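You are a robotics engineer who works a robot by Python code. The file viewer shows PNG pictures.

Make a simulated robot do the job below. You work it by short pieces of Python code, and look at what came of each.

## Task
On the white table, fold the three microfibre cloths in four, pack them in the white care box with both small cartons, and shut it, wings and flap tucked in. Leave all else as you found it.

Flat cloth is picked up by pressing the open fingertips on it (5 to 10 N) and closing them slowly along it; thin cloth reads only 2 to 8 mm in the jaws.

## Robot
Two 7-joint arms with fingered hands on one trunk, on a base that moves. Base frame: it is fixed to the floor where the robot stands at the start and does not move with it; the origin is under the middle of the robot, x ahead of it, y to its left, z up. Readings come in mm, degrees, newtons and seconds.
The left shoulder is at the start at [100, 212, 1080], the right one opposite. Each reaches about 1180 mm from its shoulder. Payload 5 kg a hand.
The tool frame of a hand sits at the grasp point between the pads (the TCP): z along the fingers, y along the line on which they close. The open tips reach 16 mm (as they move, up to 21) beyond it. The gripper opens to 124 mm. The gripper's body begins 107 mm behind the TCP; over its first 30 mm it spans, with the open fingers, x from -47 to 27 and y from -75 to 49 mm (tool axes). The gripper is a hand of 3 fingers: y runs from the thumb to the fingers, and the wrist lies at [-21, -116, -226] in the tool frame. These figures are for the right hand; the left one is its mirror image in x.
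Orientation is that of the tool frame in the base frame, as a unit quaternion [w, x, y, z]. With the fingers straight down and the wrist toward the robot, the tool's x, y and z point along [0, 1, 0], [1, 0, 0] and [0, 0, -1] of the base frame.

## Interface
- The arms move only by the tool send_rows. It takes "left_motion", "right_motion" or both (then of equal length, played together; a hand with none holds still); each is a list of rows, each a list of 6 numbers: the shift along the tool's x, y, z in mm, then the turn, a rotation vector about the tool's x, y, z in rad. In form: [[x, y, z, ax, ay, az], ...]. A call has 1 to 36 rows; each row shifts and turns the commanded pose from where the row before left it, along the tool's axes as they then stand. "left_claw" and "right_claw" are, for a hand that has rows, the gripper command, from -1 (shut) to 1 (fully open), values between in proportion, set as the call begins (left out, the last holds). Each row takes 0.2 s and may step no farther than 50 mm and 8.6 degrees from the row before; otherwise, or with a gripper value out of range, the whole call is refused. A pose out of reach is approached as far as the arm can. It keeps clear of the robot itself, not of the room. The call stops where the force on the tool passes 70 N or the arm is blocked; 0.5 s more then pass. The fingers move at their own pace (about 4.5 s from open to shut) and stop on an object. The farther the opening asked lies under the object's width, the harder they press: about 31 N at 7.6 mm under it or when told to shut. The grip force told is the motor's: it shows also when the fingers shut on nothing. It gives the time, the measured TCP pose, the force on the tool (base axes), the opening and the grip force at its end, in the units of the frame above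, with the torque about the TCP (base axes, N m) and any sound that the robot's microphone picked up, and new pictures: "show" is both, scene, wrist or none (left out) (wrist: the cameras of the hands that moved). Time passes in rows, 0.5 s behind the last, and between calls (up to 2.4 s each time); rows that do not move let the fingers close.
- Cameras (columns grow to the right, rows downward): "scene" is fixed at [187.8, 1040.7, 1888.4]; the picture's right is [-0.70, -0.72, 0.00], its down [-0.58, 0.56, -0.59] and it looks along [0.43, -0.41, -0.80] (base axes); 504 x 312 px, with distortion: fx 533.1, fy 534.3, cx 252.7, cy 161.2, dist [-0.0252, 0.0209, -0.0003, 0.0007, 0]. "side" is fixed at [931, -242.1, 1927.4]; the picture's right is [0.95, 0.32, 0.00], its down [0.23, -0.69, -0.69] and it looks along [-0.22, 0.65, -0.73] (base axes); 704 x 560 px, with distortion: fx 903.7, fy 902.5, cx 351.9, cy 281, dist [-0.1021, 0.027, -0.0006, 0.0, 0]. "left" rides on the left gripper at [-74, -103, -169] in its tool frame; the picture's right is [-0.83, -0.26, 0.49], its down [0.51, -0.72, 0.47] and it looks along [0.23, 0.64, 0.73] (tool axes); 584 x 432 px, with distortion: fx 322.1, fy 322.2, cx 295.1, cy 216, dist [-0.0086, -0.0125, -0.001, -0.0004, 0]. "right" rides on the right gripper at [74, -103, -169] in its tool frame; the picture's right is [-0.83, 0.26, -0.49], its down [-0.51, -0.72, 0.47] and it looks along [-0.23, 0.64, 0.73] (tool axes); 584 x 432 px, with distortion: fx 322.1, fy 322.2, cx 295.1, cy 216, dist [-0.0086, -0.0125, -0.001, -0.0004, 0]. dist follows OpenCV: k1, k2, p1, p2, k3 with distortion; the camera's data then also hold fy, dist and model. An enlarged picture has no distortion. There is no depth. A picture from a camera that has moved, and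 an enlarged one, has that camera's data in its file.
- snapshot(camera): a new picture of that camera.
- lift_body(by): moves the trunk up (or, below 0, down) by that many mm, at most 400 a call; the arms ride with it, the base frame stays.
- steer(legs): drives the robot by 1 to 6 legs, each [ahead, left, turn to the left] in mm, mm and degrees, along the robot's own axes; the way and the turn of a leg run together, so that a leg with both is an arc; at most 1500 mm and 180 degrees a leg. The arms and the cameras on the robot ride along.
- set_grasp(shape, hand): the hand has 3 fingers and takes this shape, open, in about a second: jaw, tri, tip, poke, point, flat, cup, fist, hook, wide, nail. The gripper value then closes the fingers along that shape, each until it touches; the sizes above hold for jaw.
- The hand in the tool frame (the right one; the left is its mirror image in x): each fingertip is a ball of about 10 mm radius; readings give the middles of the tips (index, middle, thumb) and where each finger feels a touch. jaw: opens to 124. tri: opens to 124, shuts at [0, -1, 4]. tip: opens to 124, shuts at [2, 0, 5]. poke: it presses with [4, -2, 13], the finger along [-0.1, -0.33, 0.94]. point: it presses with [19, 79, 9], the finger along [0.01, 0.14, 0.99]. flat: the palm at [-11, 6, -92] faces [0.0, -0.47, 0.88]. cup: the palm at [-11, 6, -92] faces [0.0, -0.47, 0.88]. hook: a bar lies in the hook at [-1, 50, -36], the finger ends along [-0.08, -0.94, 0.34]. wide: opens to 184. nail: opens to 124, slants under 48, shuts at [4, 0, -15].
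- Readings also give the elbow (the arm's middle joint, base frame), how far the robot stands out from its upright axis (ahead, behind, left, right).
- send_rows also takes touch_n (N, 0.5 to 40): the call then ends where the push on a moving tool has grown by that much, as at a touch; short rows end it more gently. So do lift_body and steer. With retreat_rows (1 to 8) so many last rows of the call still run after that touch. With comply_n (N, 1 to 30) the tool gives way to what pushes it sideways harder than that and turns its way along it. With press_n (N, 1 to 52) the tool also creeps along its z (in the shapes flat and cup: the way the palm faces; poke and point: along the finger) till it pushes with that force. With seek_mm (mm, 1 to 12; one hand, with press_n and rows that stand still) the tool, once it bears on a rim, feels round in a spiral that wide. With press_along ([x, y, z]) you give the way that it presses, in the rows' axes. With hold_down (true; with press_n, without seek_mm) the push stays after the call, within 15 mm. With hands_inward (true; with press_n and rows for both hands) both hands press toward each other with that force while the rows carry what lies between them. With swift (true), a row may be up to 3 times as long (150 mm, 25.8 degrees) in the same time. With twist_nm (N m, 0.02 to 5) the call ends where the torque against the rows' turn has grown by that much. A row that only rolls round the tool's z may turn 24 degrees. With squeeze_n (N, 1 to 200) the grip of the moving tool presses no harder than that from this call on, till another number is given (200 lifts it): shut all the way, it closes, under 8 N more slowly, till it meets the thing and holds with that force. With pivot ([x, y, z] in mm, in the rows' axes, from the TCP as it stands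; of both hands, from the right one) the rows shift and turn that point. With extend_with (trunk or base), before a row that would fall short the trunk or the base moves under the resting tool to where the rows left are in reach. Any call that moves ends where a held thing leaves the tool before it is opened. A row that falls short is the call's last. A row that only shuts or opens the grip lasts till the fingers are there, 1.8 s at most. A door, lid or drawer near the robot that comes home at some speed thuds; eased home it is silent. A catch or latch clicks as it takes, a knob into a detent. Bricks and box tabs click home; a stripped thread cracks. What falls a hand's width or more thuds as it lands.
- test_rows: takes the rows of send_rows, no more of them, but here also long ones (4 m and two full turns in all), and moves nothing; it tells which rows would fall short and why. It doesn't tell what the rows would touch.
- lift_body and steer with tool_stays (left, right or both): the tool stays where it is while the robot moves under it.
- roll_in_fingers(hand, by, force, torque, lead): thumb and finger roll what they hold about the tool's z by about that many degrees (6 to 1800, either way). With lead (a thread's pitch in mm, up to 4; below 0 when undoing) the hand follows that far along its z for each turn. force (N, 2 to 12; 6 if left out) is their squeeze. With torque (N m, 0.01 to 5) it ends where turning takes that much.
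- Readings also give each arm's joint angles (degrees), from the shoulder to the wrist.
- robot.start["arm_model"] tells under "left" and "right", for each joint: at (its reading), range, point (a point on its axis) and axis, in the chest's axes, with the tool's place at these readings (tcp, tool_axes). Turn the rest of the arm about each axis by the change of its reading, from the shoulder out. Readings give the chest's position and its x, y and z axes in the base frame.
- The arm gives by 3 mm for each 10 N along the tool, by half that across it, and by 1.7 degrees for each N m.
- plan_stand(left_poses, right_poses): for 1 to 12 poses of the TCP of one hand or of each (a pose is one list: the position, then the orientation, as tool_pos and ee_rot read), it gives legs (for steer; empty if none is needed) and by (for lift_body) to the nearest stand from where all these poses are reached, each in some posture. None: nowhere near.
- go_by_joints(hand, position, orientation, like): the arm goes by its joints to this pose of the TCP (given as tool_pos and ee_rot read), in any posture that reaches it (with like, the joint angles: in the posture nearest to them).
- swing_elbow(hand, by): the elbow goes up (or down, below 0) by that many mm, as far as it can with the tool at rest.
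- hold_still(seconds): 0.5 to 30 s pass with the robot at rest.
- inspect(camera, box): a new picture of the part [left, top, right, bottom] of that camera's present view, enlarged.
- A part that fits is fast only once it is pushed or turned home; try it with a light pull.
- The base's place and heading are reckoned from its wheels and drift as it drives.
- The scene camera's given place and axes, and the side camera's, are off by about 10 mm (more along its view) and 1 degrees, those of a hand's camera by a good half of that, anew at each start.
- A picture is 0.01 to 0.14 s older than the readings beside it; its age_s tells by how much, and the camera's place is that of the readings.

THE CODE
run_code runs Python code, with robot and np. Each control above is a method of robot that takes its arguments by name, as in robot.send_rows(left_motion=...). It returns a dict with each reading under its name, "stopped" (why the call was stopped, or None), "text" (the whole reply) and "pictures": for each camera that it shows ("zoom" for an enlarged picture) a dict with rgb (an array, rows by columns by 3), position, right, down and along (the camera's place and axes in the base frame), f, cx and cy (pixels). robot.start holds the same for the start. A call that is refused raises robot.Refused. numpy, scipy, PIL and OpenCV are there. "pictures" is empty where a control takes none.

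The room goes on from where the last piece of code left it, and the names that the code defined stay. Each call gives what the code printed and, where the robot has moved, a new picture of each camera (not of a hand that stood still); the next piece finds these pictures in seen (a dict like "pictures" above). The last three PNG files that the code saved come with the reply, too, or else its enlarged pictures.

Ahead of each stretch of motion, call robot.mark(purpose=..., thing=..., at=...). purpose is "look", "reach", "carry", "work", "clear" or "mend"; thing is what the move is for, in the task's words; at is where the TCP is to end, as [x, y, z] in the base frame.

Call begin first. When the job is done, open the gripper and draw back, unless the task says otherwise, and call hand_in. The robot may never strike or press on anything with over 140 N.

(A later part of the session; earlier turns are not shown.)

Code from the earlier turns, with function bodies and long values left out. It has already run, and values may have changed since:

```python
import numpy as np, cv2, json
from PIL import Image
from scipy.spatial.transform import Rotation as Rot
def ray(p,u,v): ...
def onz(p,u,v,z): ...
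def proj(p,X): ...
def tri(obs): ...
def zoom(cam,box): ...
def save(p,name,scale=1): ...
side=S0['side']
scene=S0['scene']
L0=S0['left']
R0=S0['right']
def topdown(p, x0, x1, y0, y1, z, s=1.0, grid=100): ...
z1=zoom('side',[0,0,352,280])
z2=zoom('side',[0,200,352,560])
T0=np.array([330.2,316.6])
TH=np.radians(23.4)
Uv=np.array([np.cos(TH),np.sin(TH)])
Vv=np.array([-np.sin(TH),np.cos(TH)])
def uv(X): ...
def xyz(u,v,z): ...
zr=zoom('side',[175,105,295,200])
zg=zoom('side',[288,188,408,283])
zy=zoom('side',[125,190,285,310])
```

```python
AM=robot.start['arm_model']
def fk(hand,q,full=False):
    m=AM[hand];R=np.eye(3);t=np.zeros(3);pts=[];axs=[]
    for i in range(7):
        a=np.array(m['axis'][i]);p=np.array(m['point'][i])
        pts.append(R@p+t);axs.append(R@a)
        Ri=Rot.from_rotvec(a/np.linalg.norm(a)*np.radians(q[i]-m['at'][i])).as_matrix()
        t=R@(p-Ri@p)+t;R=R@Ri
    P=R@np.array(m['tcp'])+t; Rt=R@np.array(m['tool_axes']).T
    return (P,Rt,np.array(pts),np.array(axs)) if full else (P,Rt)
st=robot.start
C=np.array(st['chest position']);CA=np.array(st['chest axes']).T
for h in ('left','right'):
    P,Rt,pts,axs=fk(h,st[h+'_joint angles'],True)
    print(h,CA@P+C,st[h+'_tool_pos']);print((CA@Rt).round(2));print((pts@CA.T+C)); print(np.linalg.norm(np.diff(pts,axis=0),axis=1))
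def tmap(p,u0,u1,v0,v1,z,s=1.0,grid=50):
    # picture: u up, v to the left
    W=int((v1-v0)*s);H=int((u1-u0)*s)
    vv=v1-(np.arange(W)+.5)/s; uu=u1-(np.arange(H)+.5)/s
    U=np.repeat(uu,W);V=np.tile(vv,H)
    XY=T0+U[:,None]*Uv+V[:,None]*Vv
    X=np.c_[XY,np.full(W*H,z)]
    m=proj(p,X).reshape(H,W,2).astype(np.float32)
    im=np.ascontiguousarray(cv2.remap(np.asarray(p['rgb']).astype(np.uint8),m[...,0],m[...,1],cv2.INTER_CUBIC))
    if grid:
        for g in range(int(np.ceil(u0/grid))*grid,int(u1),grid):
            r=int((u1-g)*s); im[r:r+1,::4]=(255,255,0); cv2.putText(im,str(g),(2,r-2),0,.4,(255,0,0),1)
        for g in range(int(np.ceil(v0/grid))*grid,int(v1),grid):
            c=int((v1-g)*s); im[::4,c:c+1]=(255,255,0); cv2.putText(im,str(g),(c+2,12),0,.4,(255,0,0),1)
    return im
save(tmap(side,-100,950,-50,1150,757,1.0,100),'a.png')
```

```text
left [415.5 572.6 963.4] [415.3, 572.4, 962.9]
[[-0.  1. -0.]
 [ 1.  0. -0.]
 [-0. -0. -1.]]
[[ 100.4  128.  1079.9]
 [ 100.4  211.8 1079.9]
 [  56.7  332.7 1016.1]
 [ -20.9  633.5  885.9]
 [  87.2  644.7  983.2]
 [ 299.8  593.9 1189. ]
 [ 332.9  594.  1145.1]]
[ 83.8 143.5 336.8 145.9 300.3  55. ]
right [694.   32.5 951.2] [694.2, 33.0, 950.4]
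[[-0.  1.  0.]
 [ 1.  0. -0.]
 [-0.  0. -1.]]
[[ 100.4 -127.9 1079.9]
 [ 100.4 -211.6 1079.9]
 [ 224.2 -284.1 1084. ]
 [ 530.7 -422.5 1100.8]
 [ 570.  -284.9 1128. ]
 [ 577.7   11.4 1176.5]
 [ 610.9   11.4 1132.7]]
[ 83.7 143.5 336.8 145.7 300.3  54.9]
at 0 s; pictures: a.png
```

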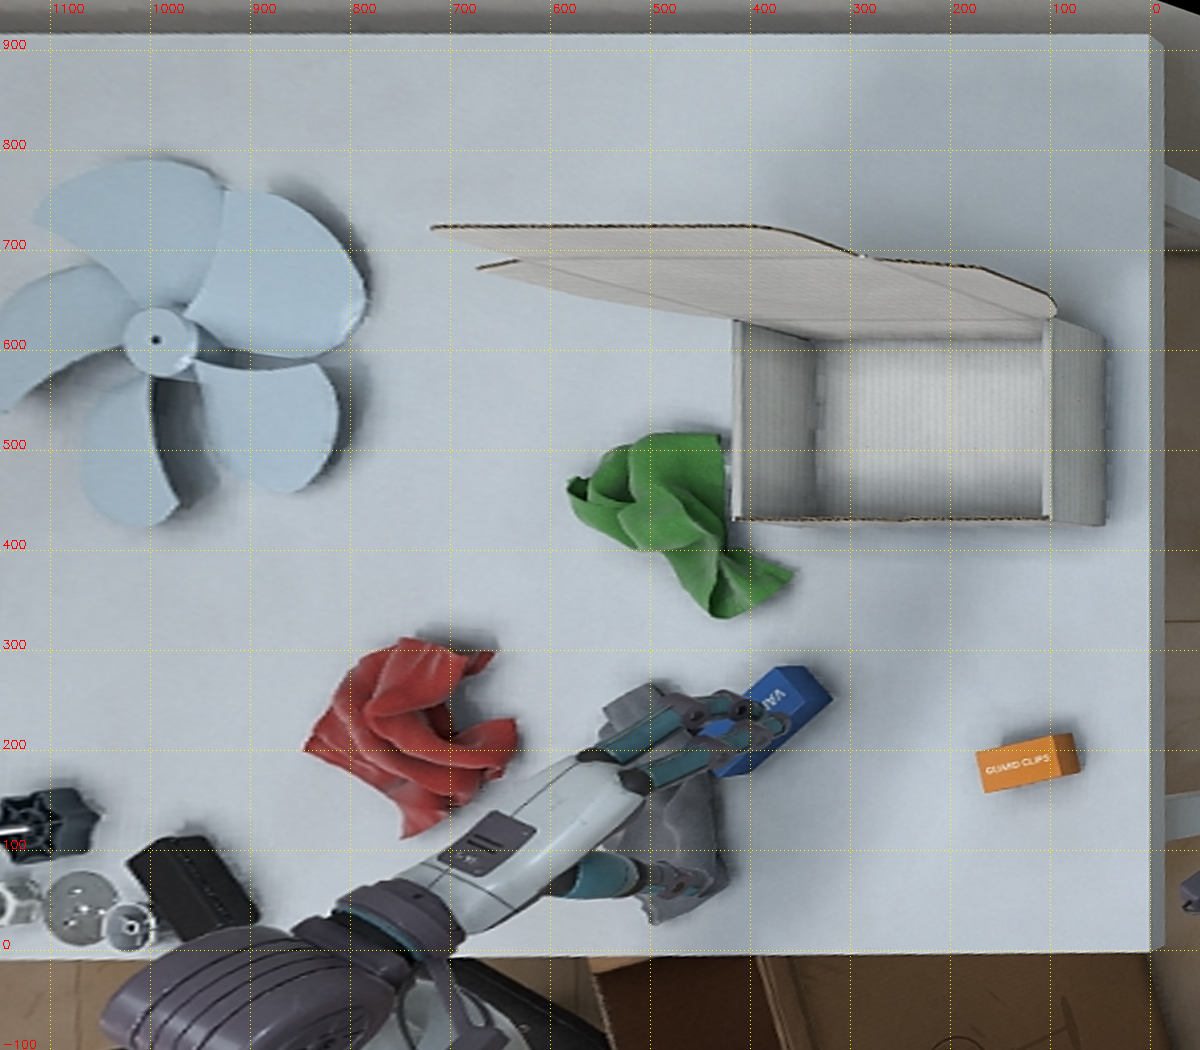

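```python
K0={}
def tiles(cam,W,H,w,h,box):
    out=[]
    for y in range(box[1],box[3],h):
        for x in range(box[0],box[2],w):
            out.append(zoom(cam,[max(0,min(x,W-w)),max(0,min(y,H-h)),min(x+w,W),min(y+h,H)]))
    return out
def mosaic(zs,k=4):
    # joins enlarged pictures into one undistorted picture with k times the focal length
    f=zs[0]['f'] if k is None else k
    xs=[];ys=[]
    for z in zs:
        h,w=z['rgb'].shape[:2]
        xs+=[(0-z['cx'])/z['f'],(w-1-z['cx'])/z['f']];ys+=[(0-z['cy'])/z['f'],(h-1-z['cy'])/z['f']]
    cx=-min(xs)*f;cy=-min(ys)*f;W=int((max(xs)-min(xs))*f);H=int((max(ys)-min(ys))*f)
    im=np.zeros((H,W,3),np.uint8)
    for z in zs:
        s=f/z['f'];M=np.array([[s,0,cx-s*z['cx']],[0,s,cy-s*z['cy']]])
        a=cv2.warpAffine(np.asarray(z['rgb']).astype(np.uint8),M,(W,H),flags=cv2.INTER_CUBIC,borderMode=cv2.BORDER_REPLICATE)
        m=cv2.warpAffine(np.ones(z['rgb'].shape[:2],np.uint8),M,(W,H),flags=cv2.INTER_NEAREST)>0
        im[m]=a[m]
    p={a:zs[0][a] for a in('position','right','down','along')};p.update(f=f,cx=cx,cy=cy,rgb=im);return p
K0['side']=mosaic(tiles('side',704,560,150,118,[90,90,690,560]),3600)
K0['scene']=mosaic(tiles('scene',504,312,126,78,[0,0,504,312]),2130)
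print(K0['side']['rgb'].shape,K0['scene']['rgb'].shape)
def crop(p,l,t,r,b,s=1):
    q=dict(p);im=Image.fromarray(np.asarray(p['rgb']).astype(np.uint8)).crop((l,t,r,b))
    im=im.resize((int((r-l)*s),int((b-t)*s)),Image.LANCZOS);q['rgb']=np.array(im)
    q['f']=p['f']*s;q['cx']=(p['cx']-l+.5)*s-.5;q['cy']=(p['cy']-t+.5)*s-.5
    if 'fy' in p:q['fy']=p['fy']*s
    return q
A1=crop(K0['side'],950,200,1850,1400);save(A1,'a.png')
B1=crop(K0['scene'],380,320,1150,1220,1.3);save(B1,'b.png')
B2=crop(K0['scene'],1100,0,2000,1220);save(B2,'c.png')
```

```text
(1924, 2441, 3) (1252, 2024, 3)
at 0 s; pictures: a.png, b.png, c.png
```

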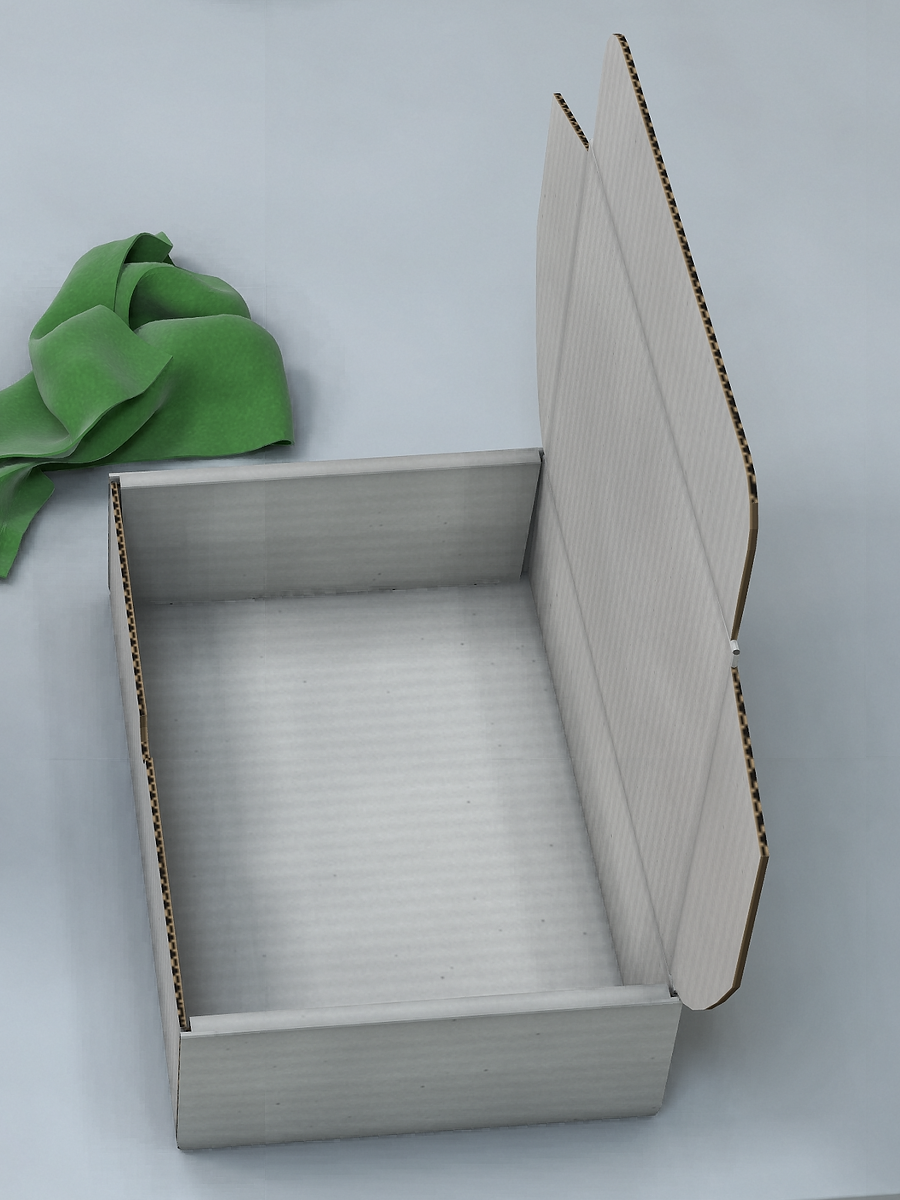

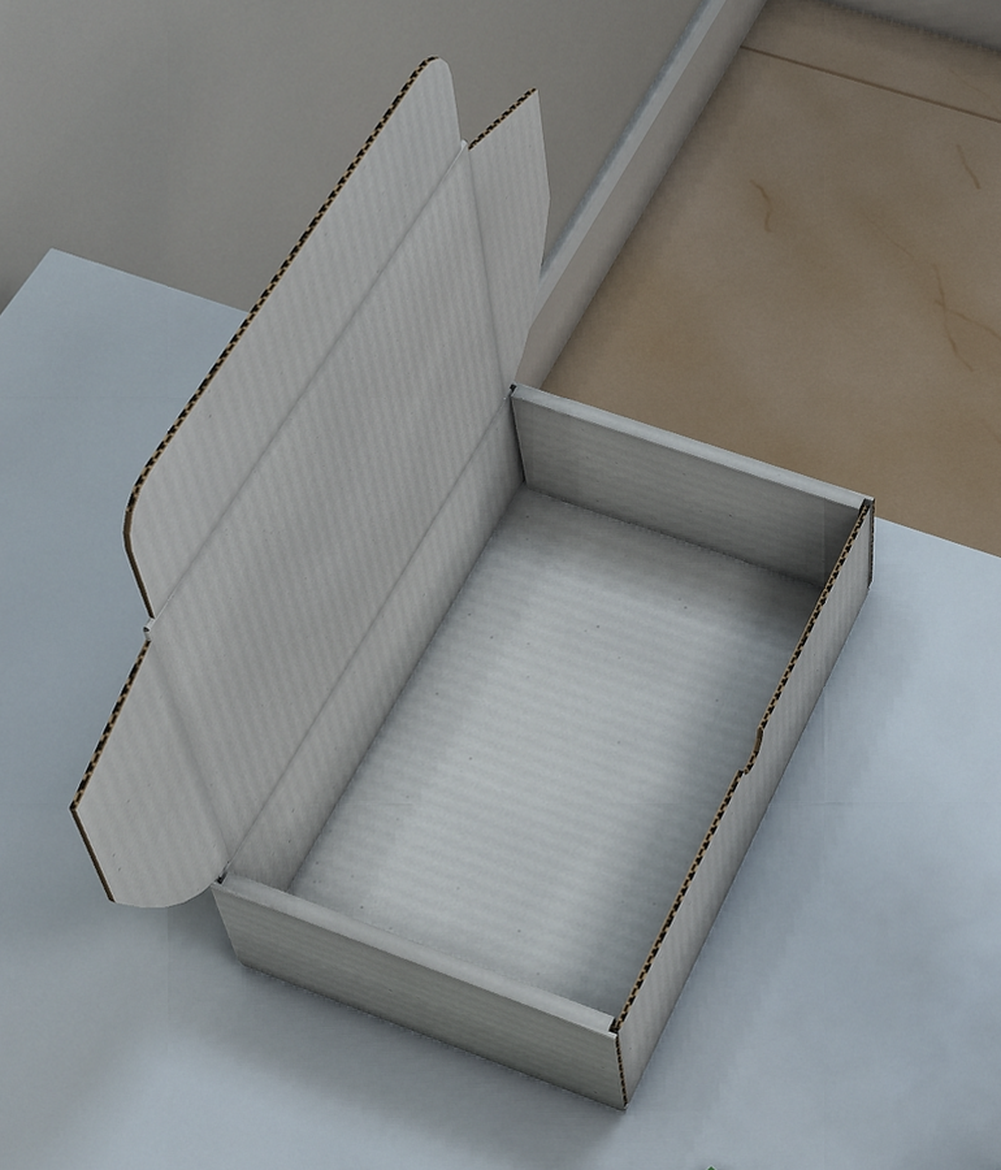

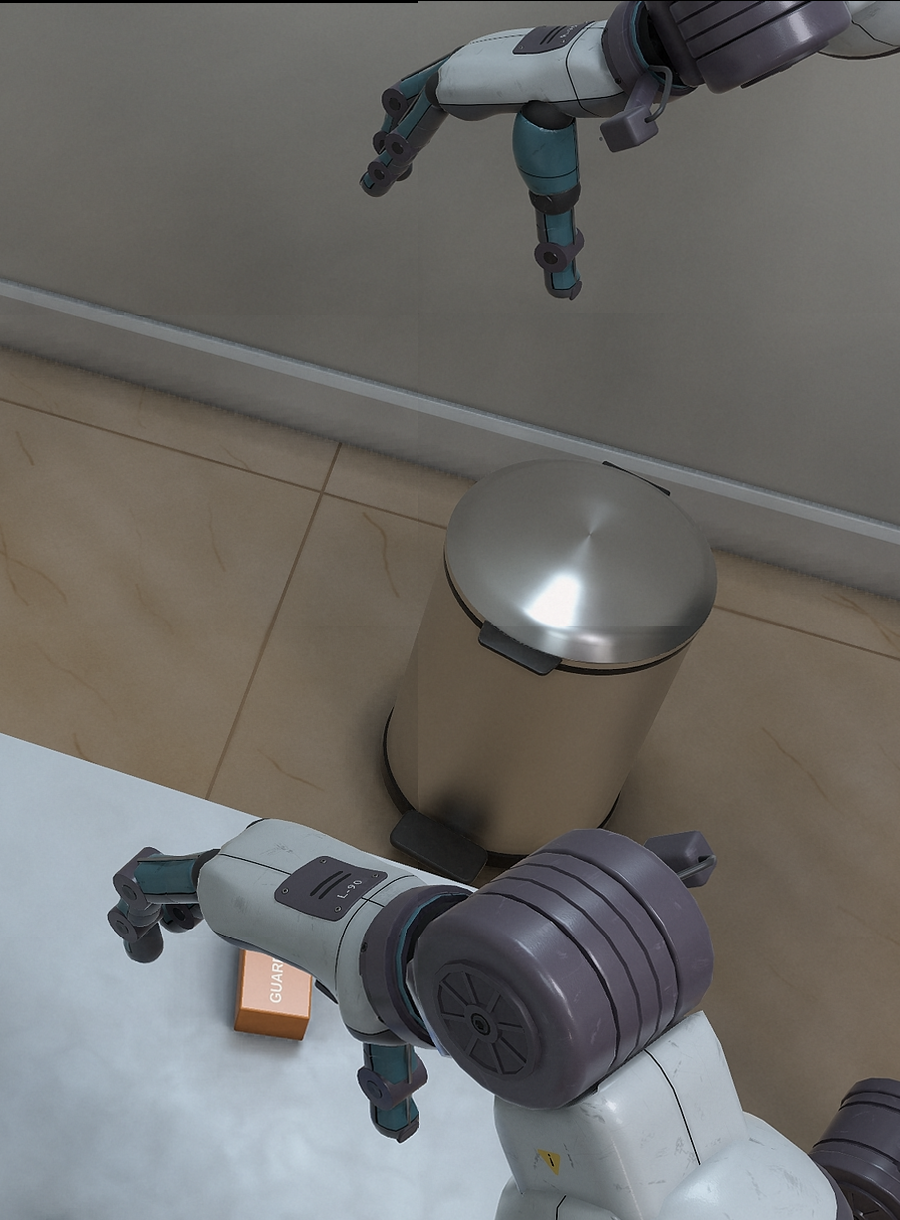

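```python
from scipy.optimize import least_squares
def Rq(q): return Rot.from_quat([q[1],q[2],q[3],q[0]]).as_matrix()
def qR(R):
    q=Rot.from_matrix(R).as_quat(); return [float(q[3]),float(q[0]),float(q[1]),float(q[2])]
def scl(p,s):
    h,w=p['rgb'].shape[:2]; return crop(p,0,0,w,h,s)
def adj(p,c):
    # c: shift (3, mm) and turn (3, rad) in the camera's own axes
    M=np.array([p['right'],p['down'],p['along']]).T
    u_,_,vt=np.linalg.svd(M);M=u_@vt
    M2=M@Rot.from_rotvec(c[3:]).as_matrix()
    q=dict(p);q.update(position=np.array(p['position'])+M@c[:3],right=M2[:,0],down=M2[:,1],along=M2[:,2]);return q
Lx=scl(L0,2);z2x=scl(z2,1.5);zyx=scl(zy,1.6)
PT={'nft':[('side',A1,185,1028),('scene',B1,866,501),('left',Lx,638,211)],
'fft':[('side',A1,114,484),('scene',B1,617,1028)],
'nbt':[('side',A1,674,993),('scene',B1,513,387),('left',Lx,510,171)],
'fbt':[('side',A1,541,454),('scene',B1,221,879)],
'nw':[('side',A1,765,856),('scene',B1,534,90)],
'fw':[('side',A1,557,94),('scene',B1,74,806)],
'nc':[('side',A1,736,651),('scene',B1,465,144)],
'fc':[('side',A1,592,146),('scene',B1,149,628)],
'nfb':[('side',A1,179,1148),('scene',B1,871,586),('left',Lx,677,274)],
'ffb':[('side',A1,110,590),('scene',B1,626,1108)],
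'tc':[('side',side,680,422),('scene',B1,52,249)],
'o1':[('side',z2x,536,386),('left',Lx,811,517),('scene',B2,236,1010)],
'o2':[('side',z2x,478,399),('left',Lx,889,546),('scene',B2,309,1018)],
'o3':[('side',z2x,560,472),('left',Lx,870,399)],
'o4':[('side',z2x,502,486),('left',Lx,947,418)]}
def tipw(r,h,i): return np.array(r[h+'_tool_pos'])+Rq(r[h+'_ee_rot'])@np.array(r[h+'_fingertips'][i])
KN=[('scene',B2,560,282,tipw(st,'right',2)),('scene',B2,376,181,tipw(st,'right',0)),('scene',B2,392,1124,tipw(st,'left',2)),('scene',B2,143,945,tipw(st,'left',1)),
('side',zyx,205,460,tipw(st,'left',2)),('side',zyx,800,648,tipw(st,'left',0)),('side',zyx,860,585,tipw(st,'left',1))]
names=list(PT);cams=['side','scene','left']
def res(x):
    c={k:x[6*i:6*i+6] for i,k in enumerate(cams)};P={n:x[18+3*i:21+3*i] for i,n in enumerate(names)};r=[]
    for k in cams:
        s=.6 if k=='left' else 1
        r+=list(c[k][:3]/(np.array([7,7,12])*s))+list(c[k][3:]/(np.radians(.7)*s))
    def e(k,p,u,v,X,sig):
        o,d=ray(adj(p,c[k]),u,v);w=X-o;return list((w-d*(w@d))/sig)
    for n in names:
        for k,p,u,v in PT[n]: r+=e(k,p,u,v,P[n],1.2)
    for k,p,u,v,X in KN: r+=e(k,p,u,v,X,4)
    r+=[(P['nft'][2]-P['fft'][2])/1,(P['nbt'][2]-P['fbt'][2])/1,(P['nft'][2]-P['nbt'][2])/2,(P['nfb'][2]-P['tc'][2])/1,(P['ffb'][2]-P['tc'][2])/1,(P['nc'][2]-P['fc'][2])/1]
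    r+=[(P['o1'][2]-P[o][2])/1 for o in('o2','o3','o4')]
    return np.array(r)
x0=np.r_[np.zeros(18),np.concatenate([tri([(p,u,v) for k,p,u,v in PT[n]])[0] for n in names])]
sol=least_squares(res,x0,x_scale=np.r_[[1,1,1,.001,.001,.001]*3,np.ones(len(x0)-18)])
CAL={k:sol.x[6*i:6*i+6] for i,k in enumerate(cams)};CAL['right']=np.zeros(6)
print(sol.cost,{k:(v[:3],np.degrees(v[3:]).round(2).tolist()) for k,v in CAL.items()})
for i,n in enumerate(names): print(n,uv(sol.x[18+3*i:21+3*i]))
for k,p,u,v,X in KN:
    o,d=ray(adj(p,CAL[k]),u,v);w=X-o;print(k,w-d*(w@d))
zt=sol.x[18+3*names.index('tc')+2]
print([uv(onz(adj(side,CAL['side']),a,b,zt)) for a,b in [(91,466),(680,422),(150,0),(512,0)]])
```

```text
12.365094939622798 {'side': (array([-4.9,  2.9,  7.9]), [-0.2, 0.05, -0.76]), 'scene': (array([ 1.1, -4.1,  5. ]), [0.93, 0.25, 0.2]), 'left': (array([-2.5,  1.1,  3.2]), [0.25, -0.09, 0.32]), 'right': (array([0., 0., 0.]), [0.0, 0.0, 0.0])}
nft [421.1  19.3 858.4]
fft [417.4 299.  858.1]
nbt [600.2  22.4 858.9]
fbt [596.9 301.9 859.3]
nw [ 601.9  -32.3 1006.8]
fw [ 597.3  355.7 1008.5]
nc [ 600.8   31.5 1035.4]
fc [ 597.8  292.  1035.3]
nfb [420.3  17.3 787.9]
ffb [416.5 303.  787.9]
tc [895.2 -18.8 787.6]
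o1 [203.8 120.9 809.3]
o2 [164.8 111.3 809.5]
o3 [220.5  48.8 809.3]
o4 [182.7  40.2 809.2]
scene [-3.4 -1.  -0.5]
scene [-3.3  1.  -3.1]
scene [ 2.5 -3.6  2.2]
scene [ 0.1  1.  -0.5]
side [1.8 1.5 0.2]
side [ 2.4  0.1 -1. ]
side [-0.3  1.8  1.6]
[array([ 11.8, -32.5, 787.6]), array([894.4, -19.9, 787.6]), array([  -4.1, 1289.4,  787.6]), array([ 887.8, 1232.7,  787.6])]
at 0 s; pictures: none, as the robot has not moved
```

```python
def brief(r,hs=('left','right')):
    print('t',r['t'],'stopped',r['stopped'])
    for h in hs:
        if h+'_tool_pos' in r:
            R=Rq(r[h+'_ee_rot'])
            print(h,'uvz',uv(r[h+'_tool_pos']),'yaw',round(np.degrees(np.arctan2(R[1,1],R[0,1])-TH),1),'F',r[h+'_wrist_force'],'w',r[h+'_gripper_width'],'g',r[h+'_grasp_force'],'elbow',uv(r[h+'_elbow']),'q',r[h+'_joint angles'])
robot.mark(purpose='reach',thing='green microfibre cloth',at=[580,620,1080])
r=robot.lift_body(by=130)
print(r['text'])
```

```text
t: 2.1
left_tool_pos: [415.9, 572.7, 1091.9]
left_ee_rot: [0.001, 0.707, 0.708, 0.0]
left_wrist_force: [-0.1, 0.2, 0.0]
left_ft_torque: [-0.01, -0.03, 0.0]
left_gripper_width: 123.5
left_grasp_force: 0.2
left_shape: jaw
left_fingertips: [[-9.0, 70.9, 4.3], [16.2, 71.4, 4.7], [-0.3, -71.7, 1.6]]
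left_joint angles: [7.9, 57.5, 65.9, 130.0, 79.2, -102.4, 9.9]
left_elbow: [7.2, 633.0, 986.2]
right_tool_pos: [694.2, 32.6, 1079.7]
right_ee_rot: [0.001, 0.705, 0.709, -0.001]
right_wrist_force: [-0.1, -0.2, 0.0]
right_ft_torque: [0.03, -0.01, 0.03]
right_gripper_width: 123.8
right_grasp_force: 0.0
right_shape: jaw
right_fingertips: [[8.8, 70.4, 3.7], [-16.1, 71.9, 4.8], [-0.3, -71.9, 2.1]]
right_joint angles: [99.9, 21.3, -54.1, 114.9, 42.5, -113.3, 65.5]
right_elbow: [515.1, -357.8, 1069.0]
trunk travel left (down, up): [-398.0, 165.0]
robot x, y, heading: [-0.7, -1.1, -0.1]
stands out: [790.0, 270.0, 710.0, 440.0]
chest position: [61.7, 0.2, 1214.2]
chest axes: [[0.8681, -0.0002, -0.4964], [0.0001, 1.0, -0.0002], [0.4965, 0.0001, 0.8681]]
at 2 s; pictures: scene, right, left, side
```

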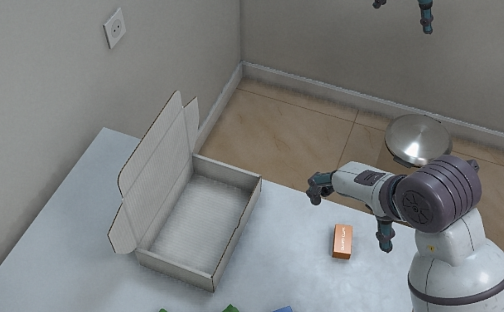

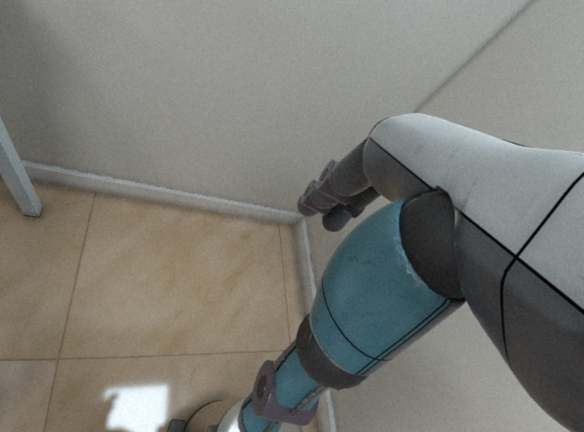

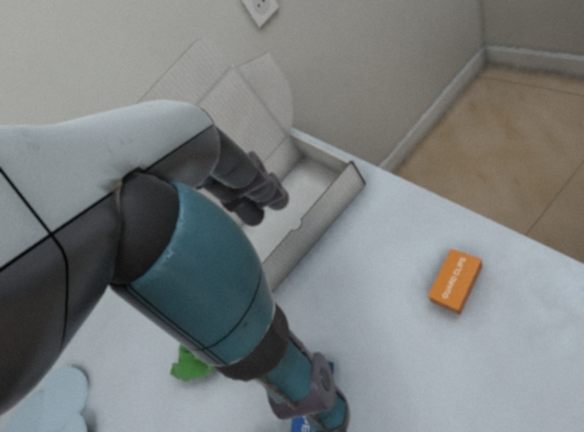

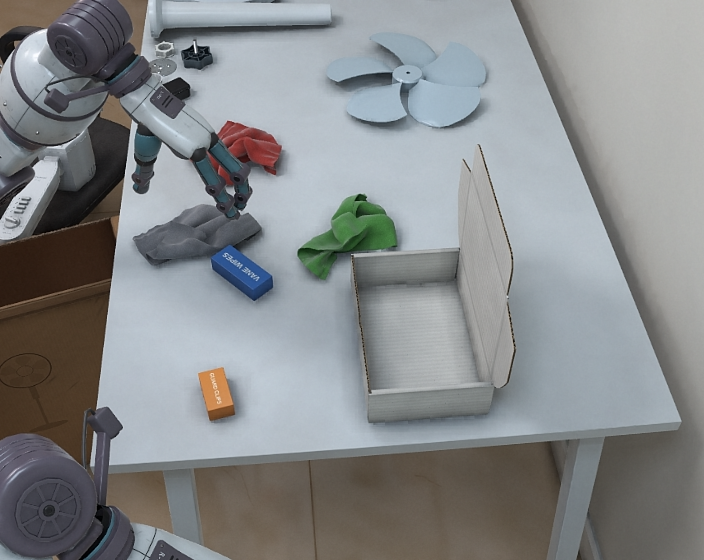

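```python
S1=dict(seen); r1=r
zy1=zoom('side',[128,185,278,305]); save(zy1,'a.png',1.6)
K1={'side':mosaic(tiles('side',704,560,150,118,[0,0,300,354]),3000),'scene':mosaic(tiles('scene',504,312,126,78,[252,0,504,312]),2130)}
save(K1['side'],'b.png')
r=robot.steer(legs=[[94,172,35.4]])
print(r['text'])
save(robot.snapshot(camera='side')['pictures']['side'],'c.png',1.3)
```

```text
t: 4.7
left_tool_pos: [47.2, 894.5, 1092.4]
left_ee_rot: [0.0, 0.461, 0.887, -0.002]
left_wrist_force: [-0.1, -0.4, -0.1]
left_ft_torque: [0.07, -0.02, 0.05]
left_gripper_width: 123.5
left_grasp_force: 0.1
left_shape: jaw
left_fingertips: [[-9.0, 70.9, 4.3], [16.2, 71.4, 4.7], [-0.3, -71.7, 1.6]]
left_joint angles: [7.9, 57.8, 65.8, 129.9, 79.4, -102.5, 10.1]
left_elbow: [-322.0, 710.9, 988.1]
right_tool_pos: [584.8, 612.9, 1080.2]
right_ee_rot: [0.003, 0.459, 0.888, 0.0]
right_wrist_force: [0.4, -0.2, -0.1]
right_ft_torque: [0.04, 0.06, 0.05]
right_gripper_width: 123.8
right_grasp_force: 0.1
right_shape: jaw
right_fingertips: [[8.8, 70.4, 3.7], [-16.1, 71.9, 4.8], [-0.3, -71.9, 2.1]]
right_joint angles: [100.0, 21.2, -54.2, 114.9, 42.5, -113.4, 65.5]
right_elbow: [663.1, 190.0, 1070.0]
trunk travel left (down, up): [-399.0, 164.0]
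robot x, y, heading: [37.4, 188.5, 34.9]
stands out: [790.0, 270.0, 710.0, 440.0]
chest position: [85.8, 222.8, 1214.0]
chest axes: [[0.7109, 0.4982, -0.4964], [-0.5742, 0.8187, -0.0006], [0.4061, 0.2854, 0.8681]]
at 5 s; pictures: scene, right, left, side, a.png, b.png, c.png
```

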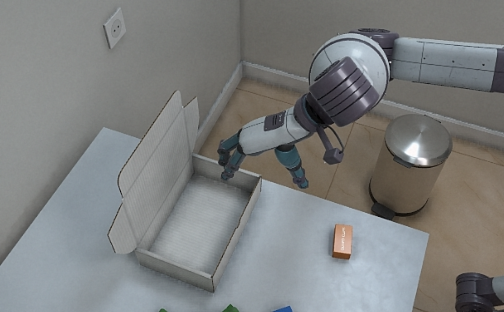

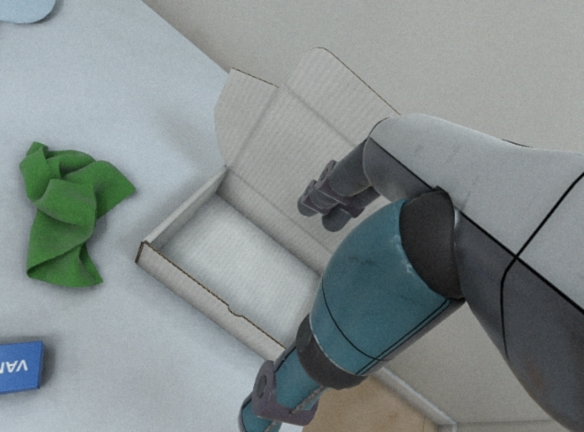

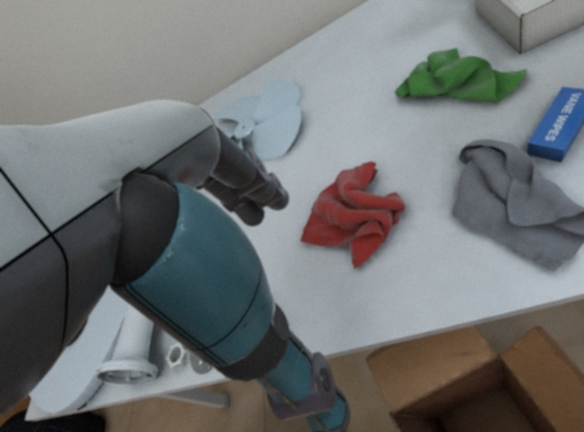

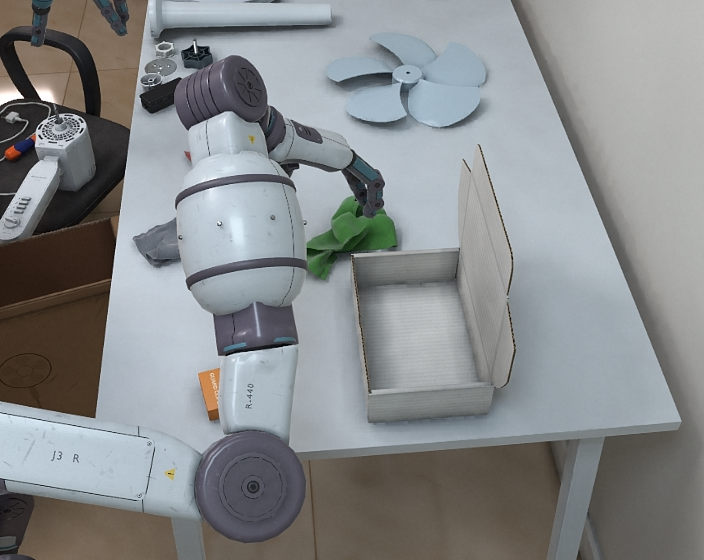

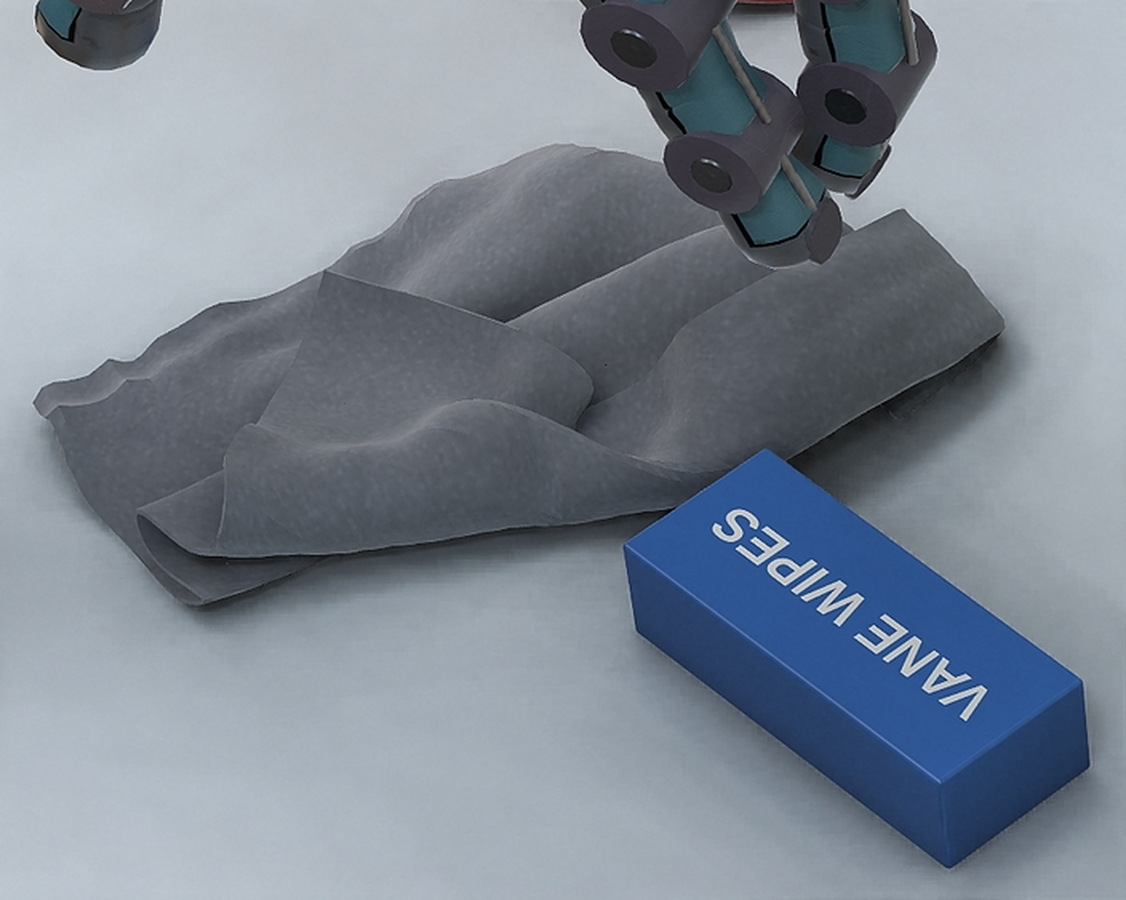

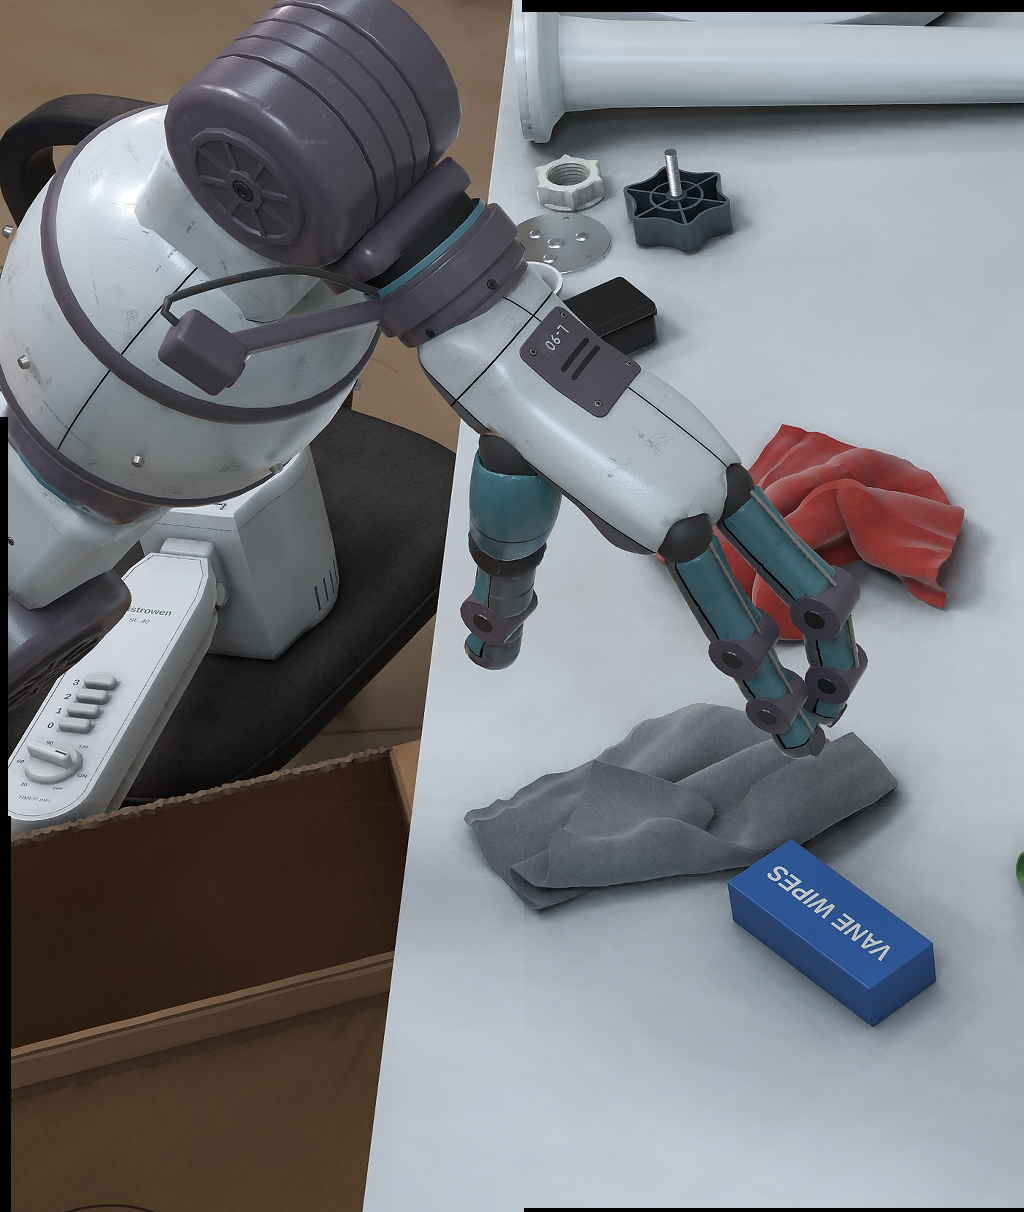

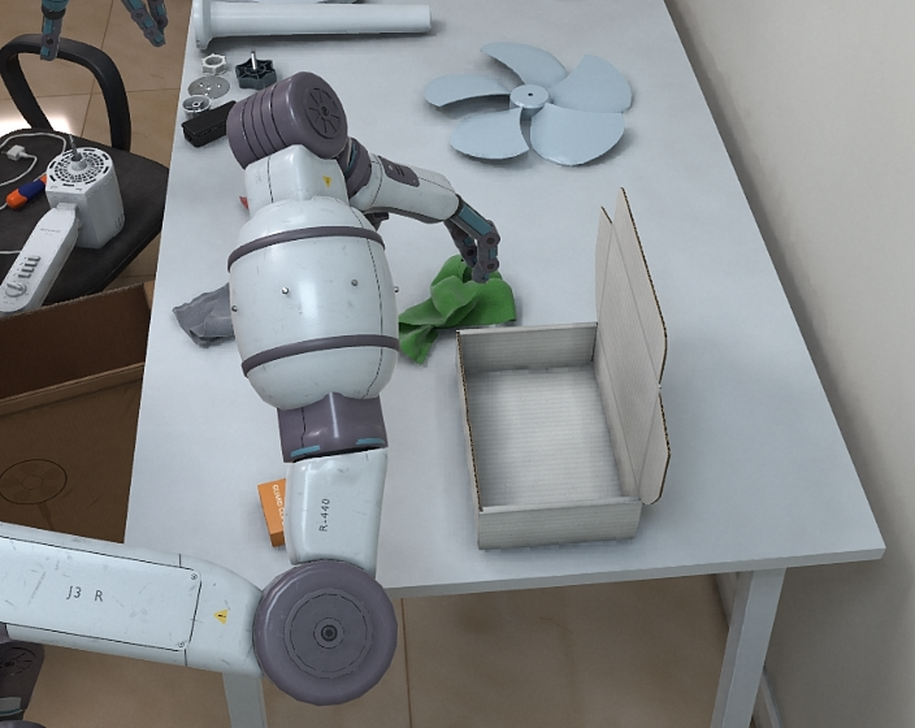

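```python
S2=dict(seen); r2=r; last=r
K2={'left':mosaic(tiles('left',584,432,146,108,[292,0,584,324]),1290),'right':mosaic(tiles('right',584,432,146,108,[0,0,438,432]),1290),
    'scene':mosaic(tiles('scene',504,312,126,78,[126,78,504,312]),2130)}
print({k:v['rgb'].shape for k,v in K2.items()})
save(K2['left'],'a.png')
C2=crop(K2['right'],0,150,1400,1650,.85);save(C2,'b.png')
save(K2['scene'],'c.png')
```

```text
{'left': (1343, 1209, 3), 'right': (1795, 1805, 3), 'scene': (938, 1515, 3)}
at 5 s; pictures: a.png, b.png, c.png
```

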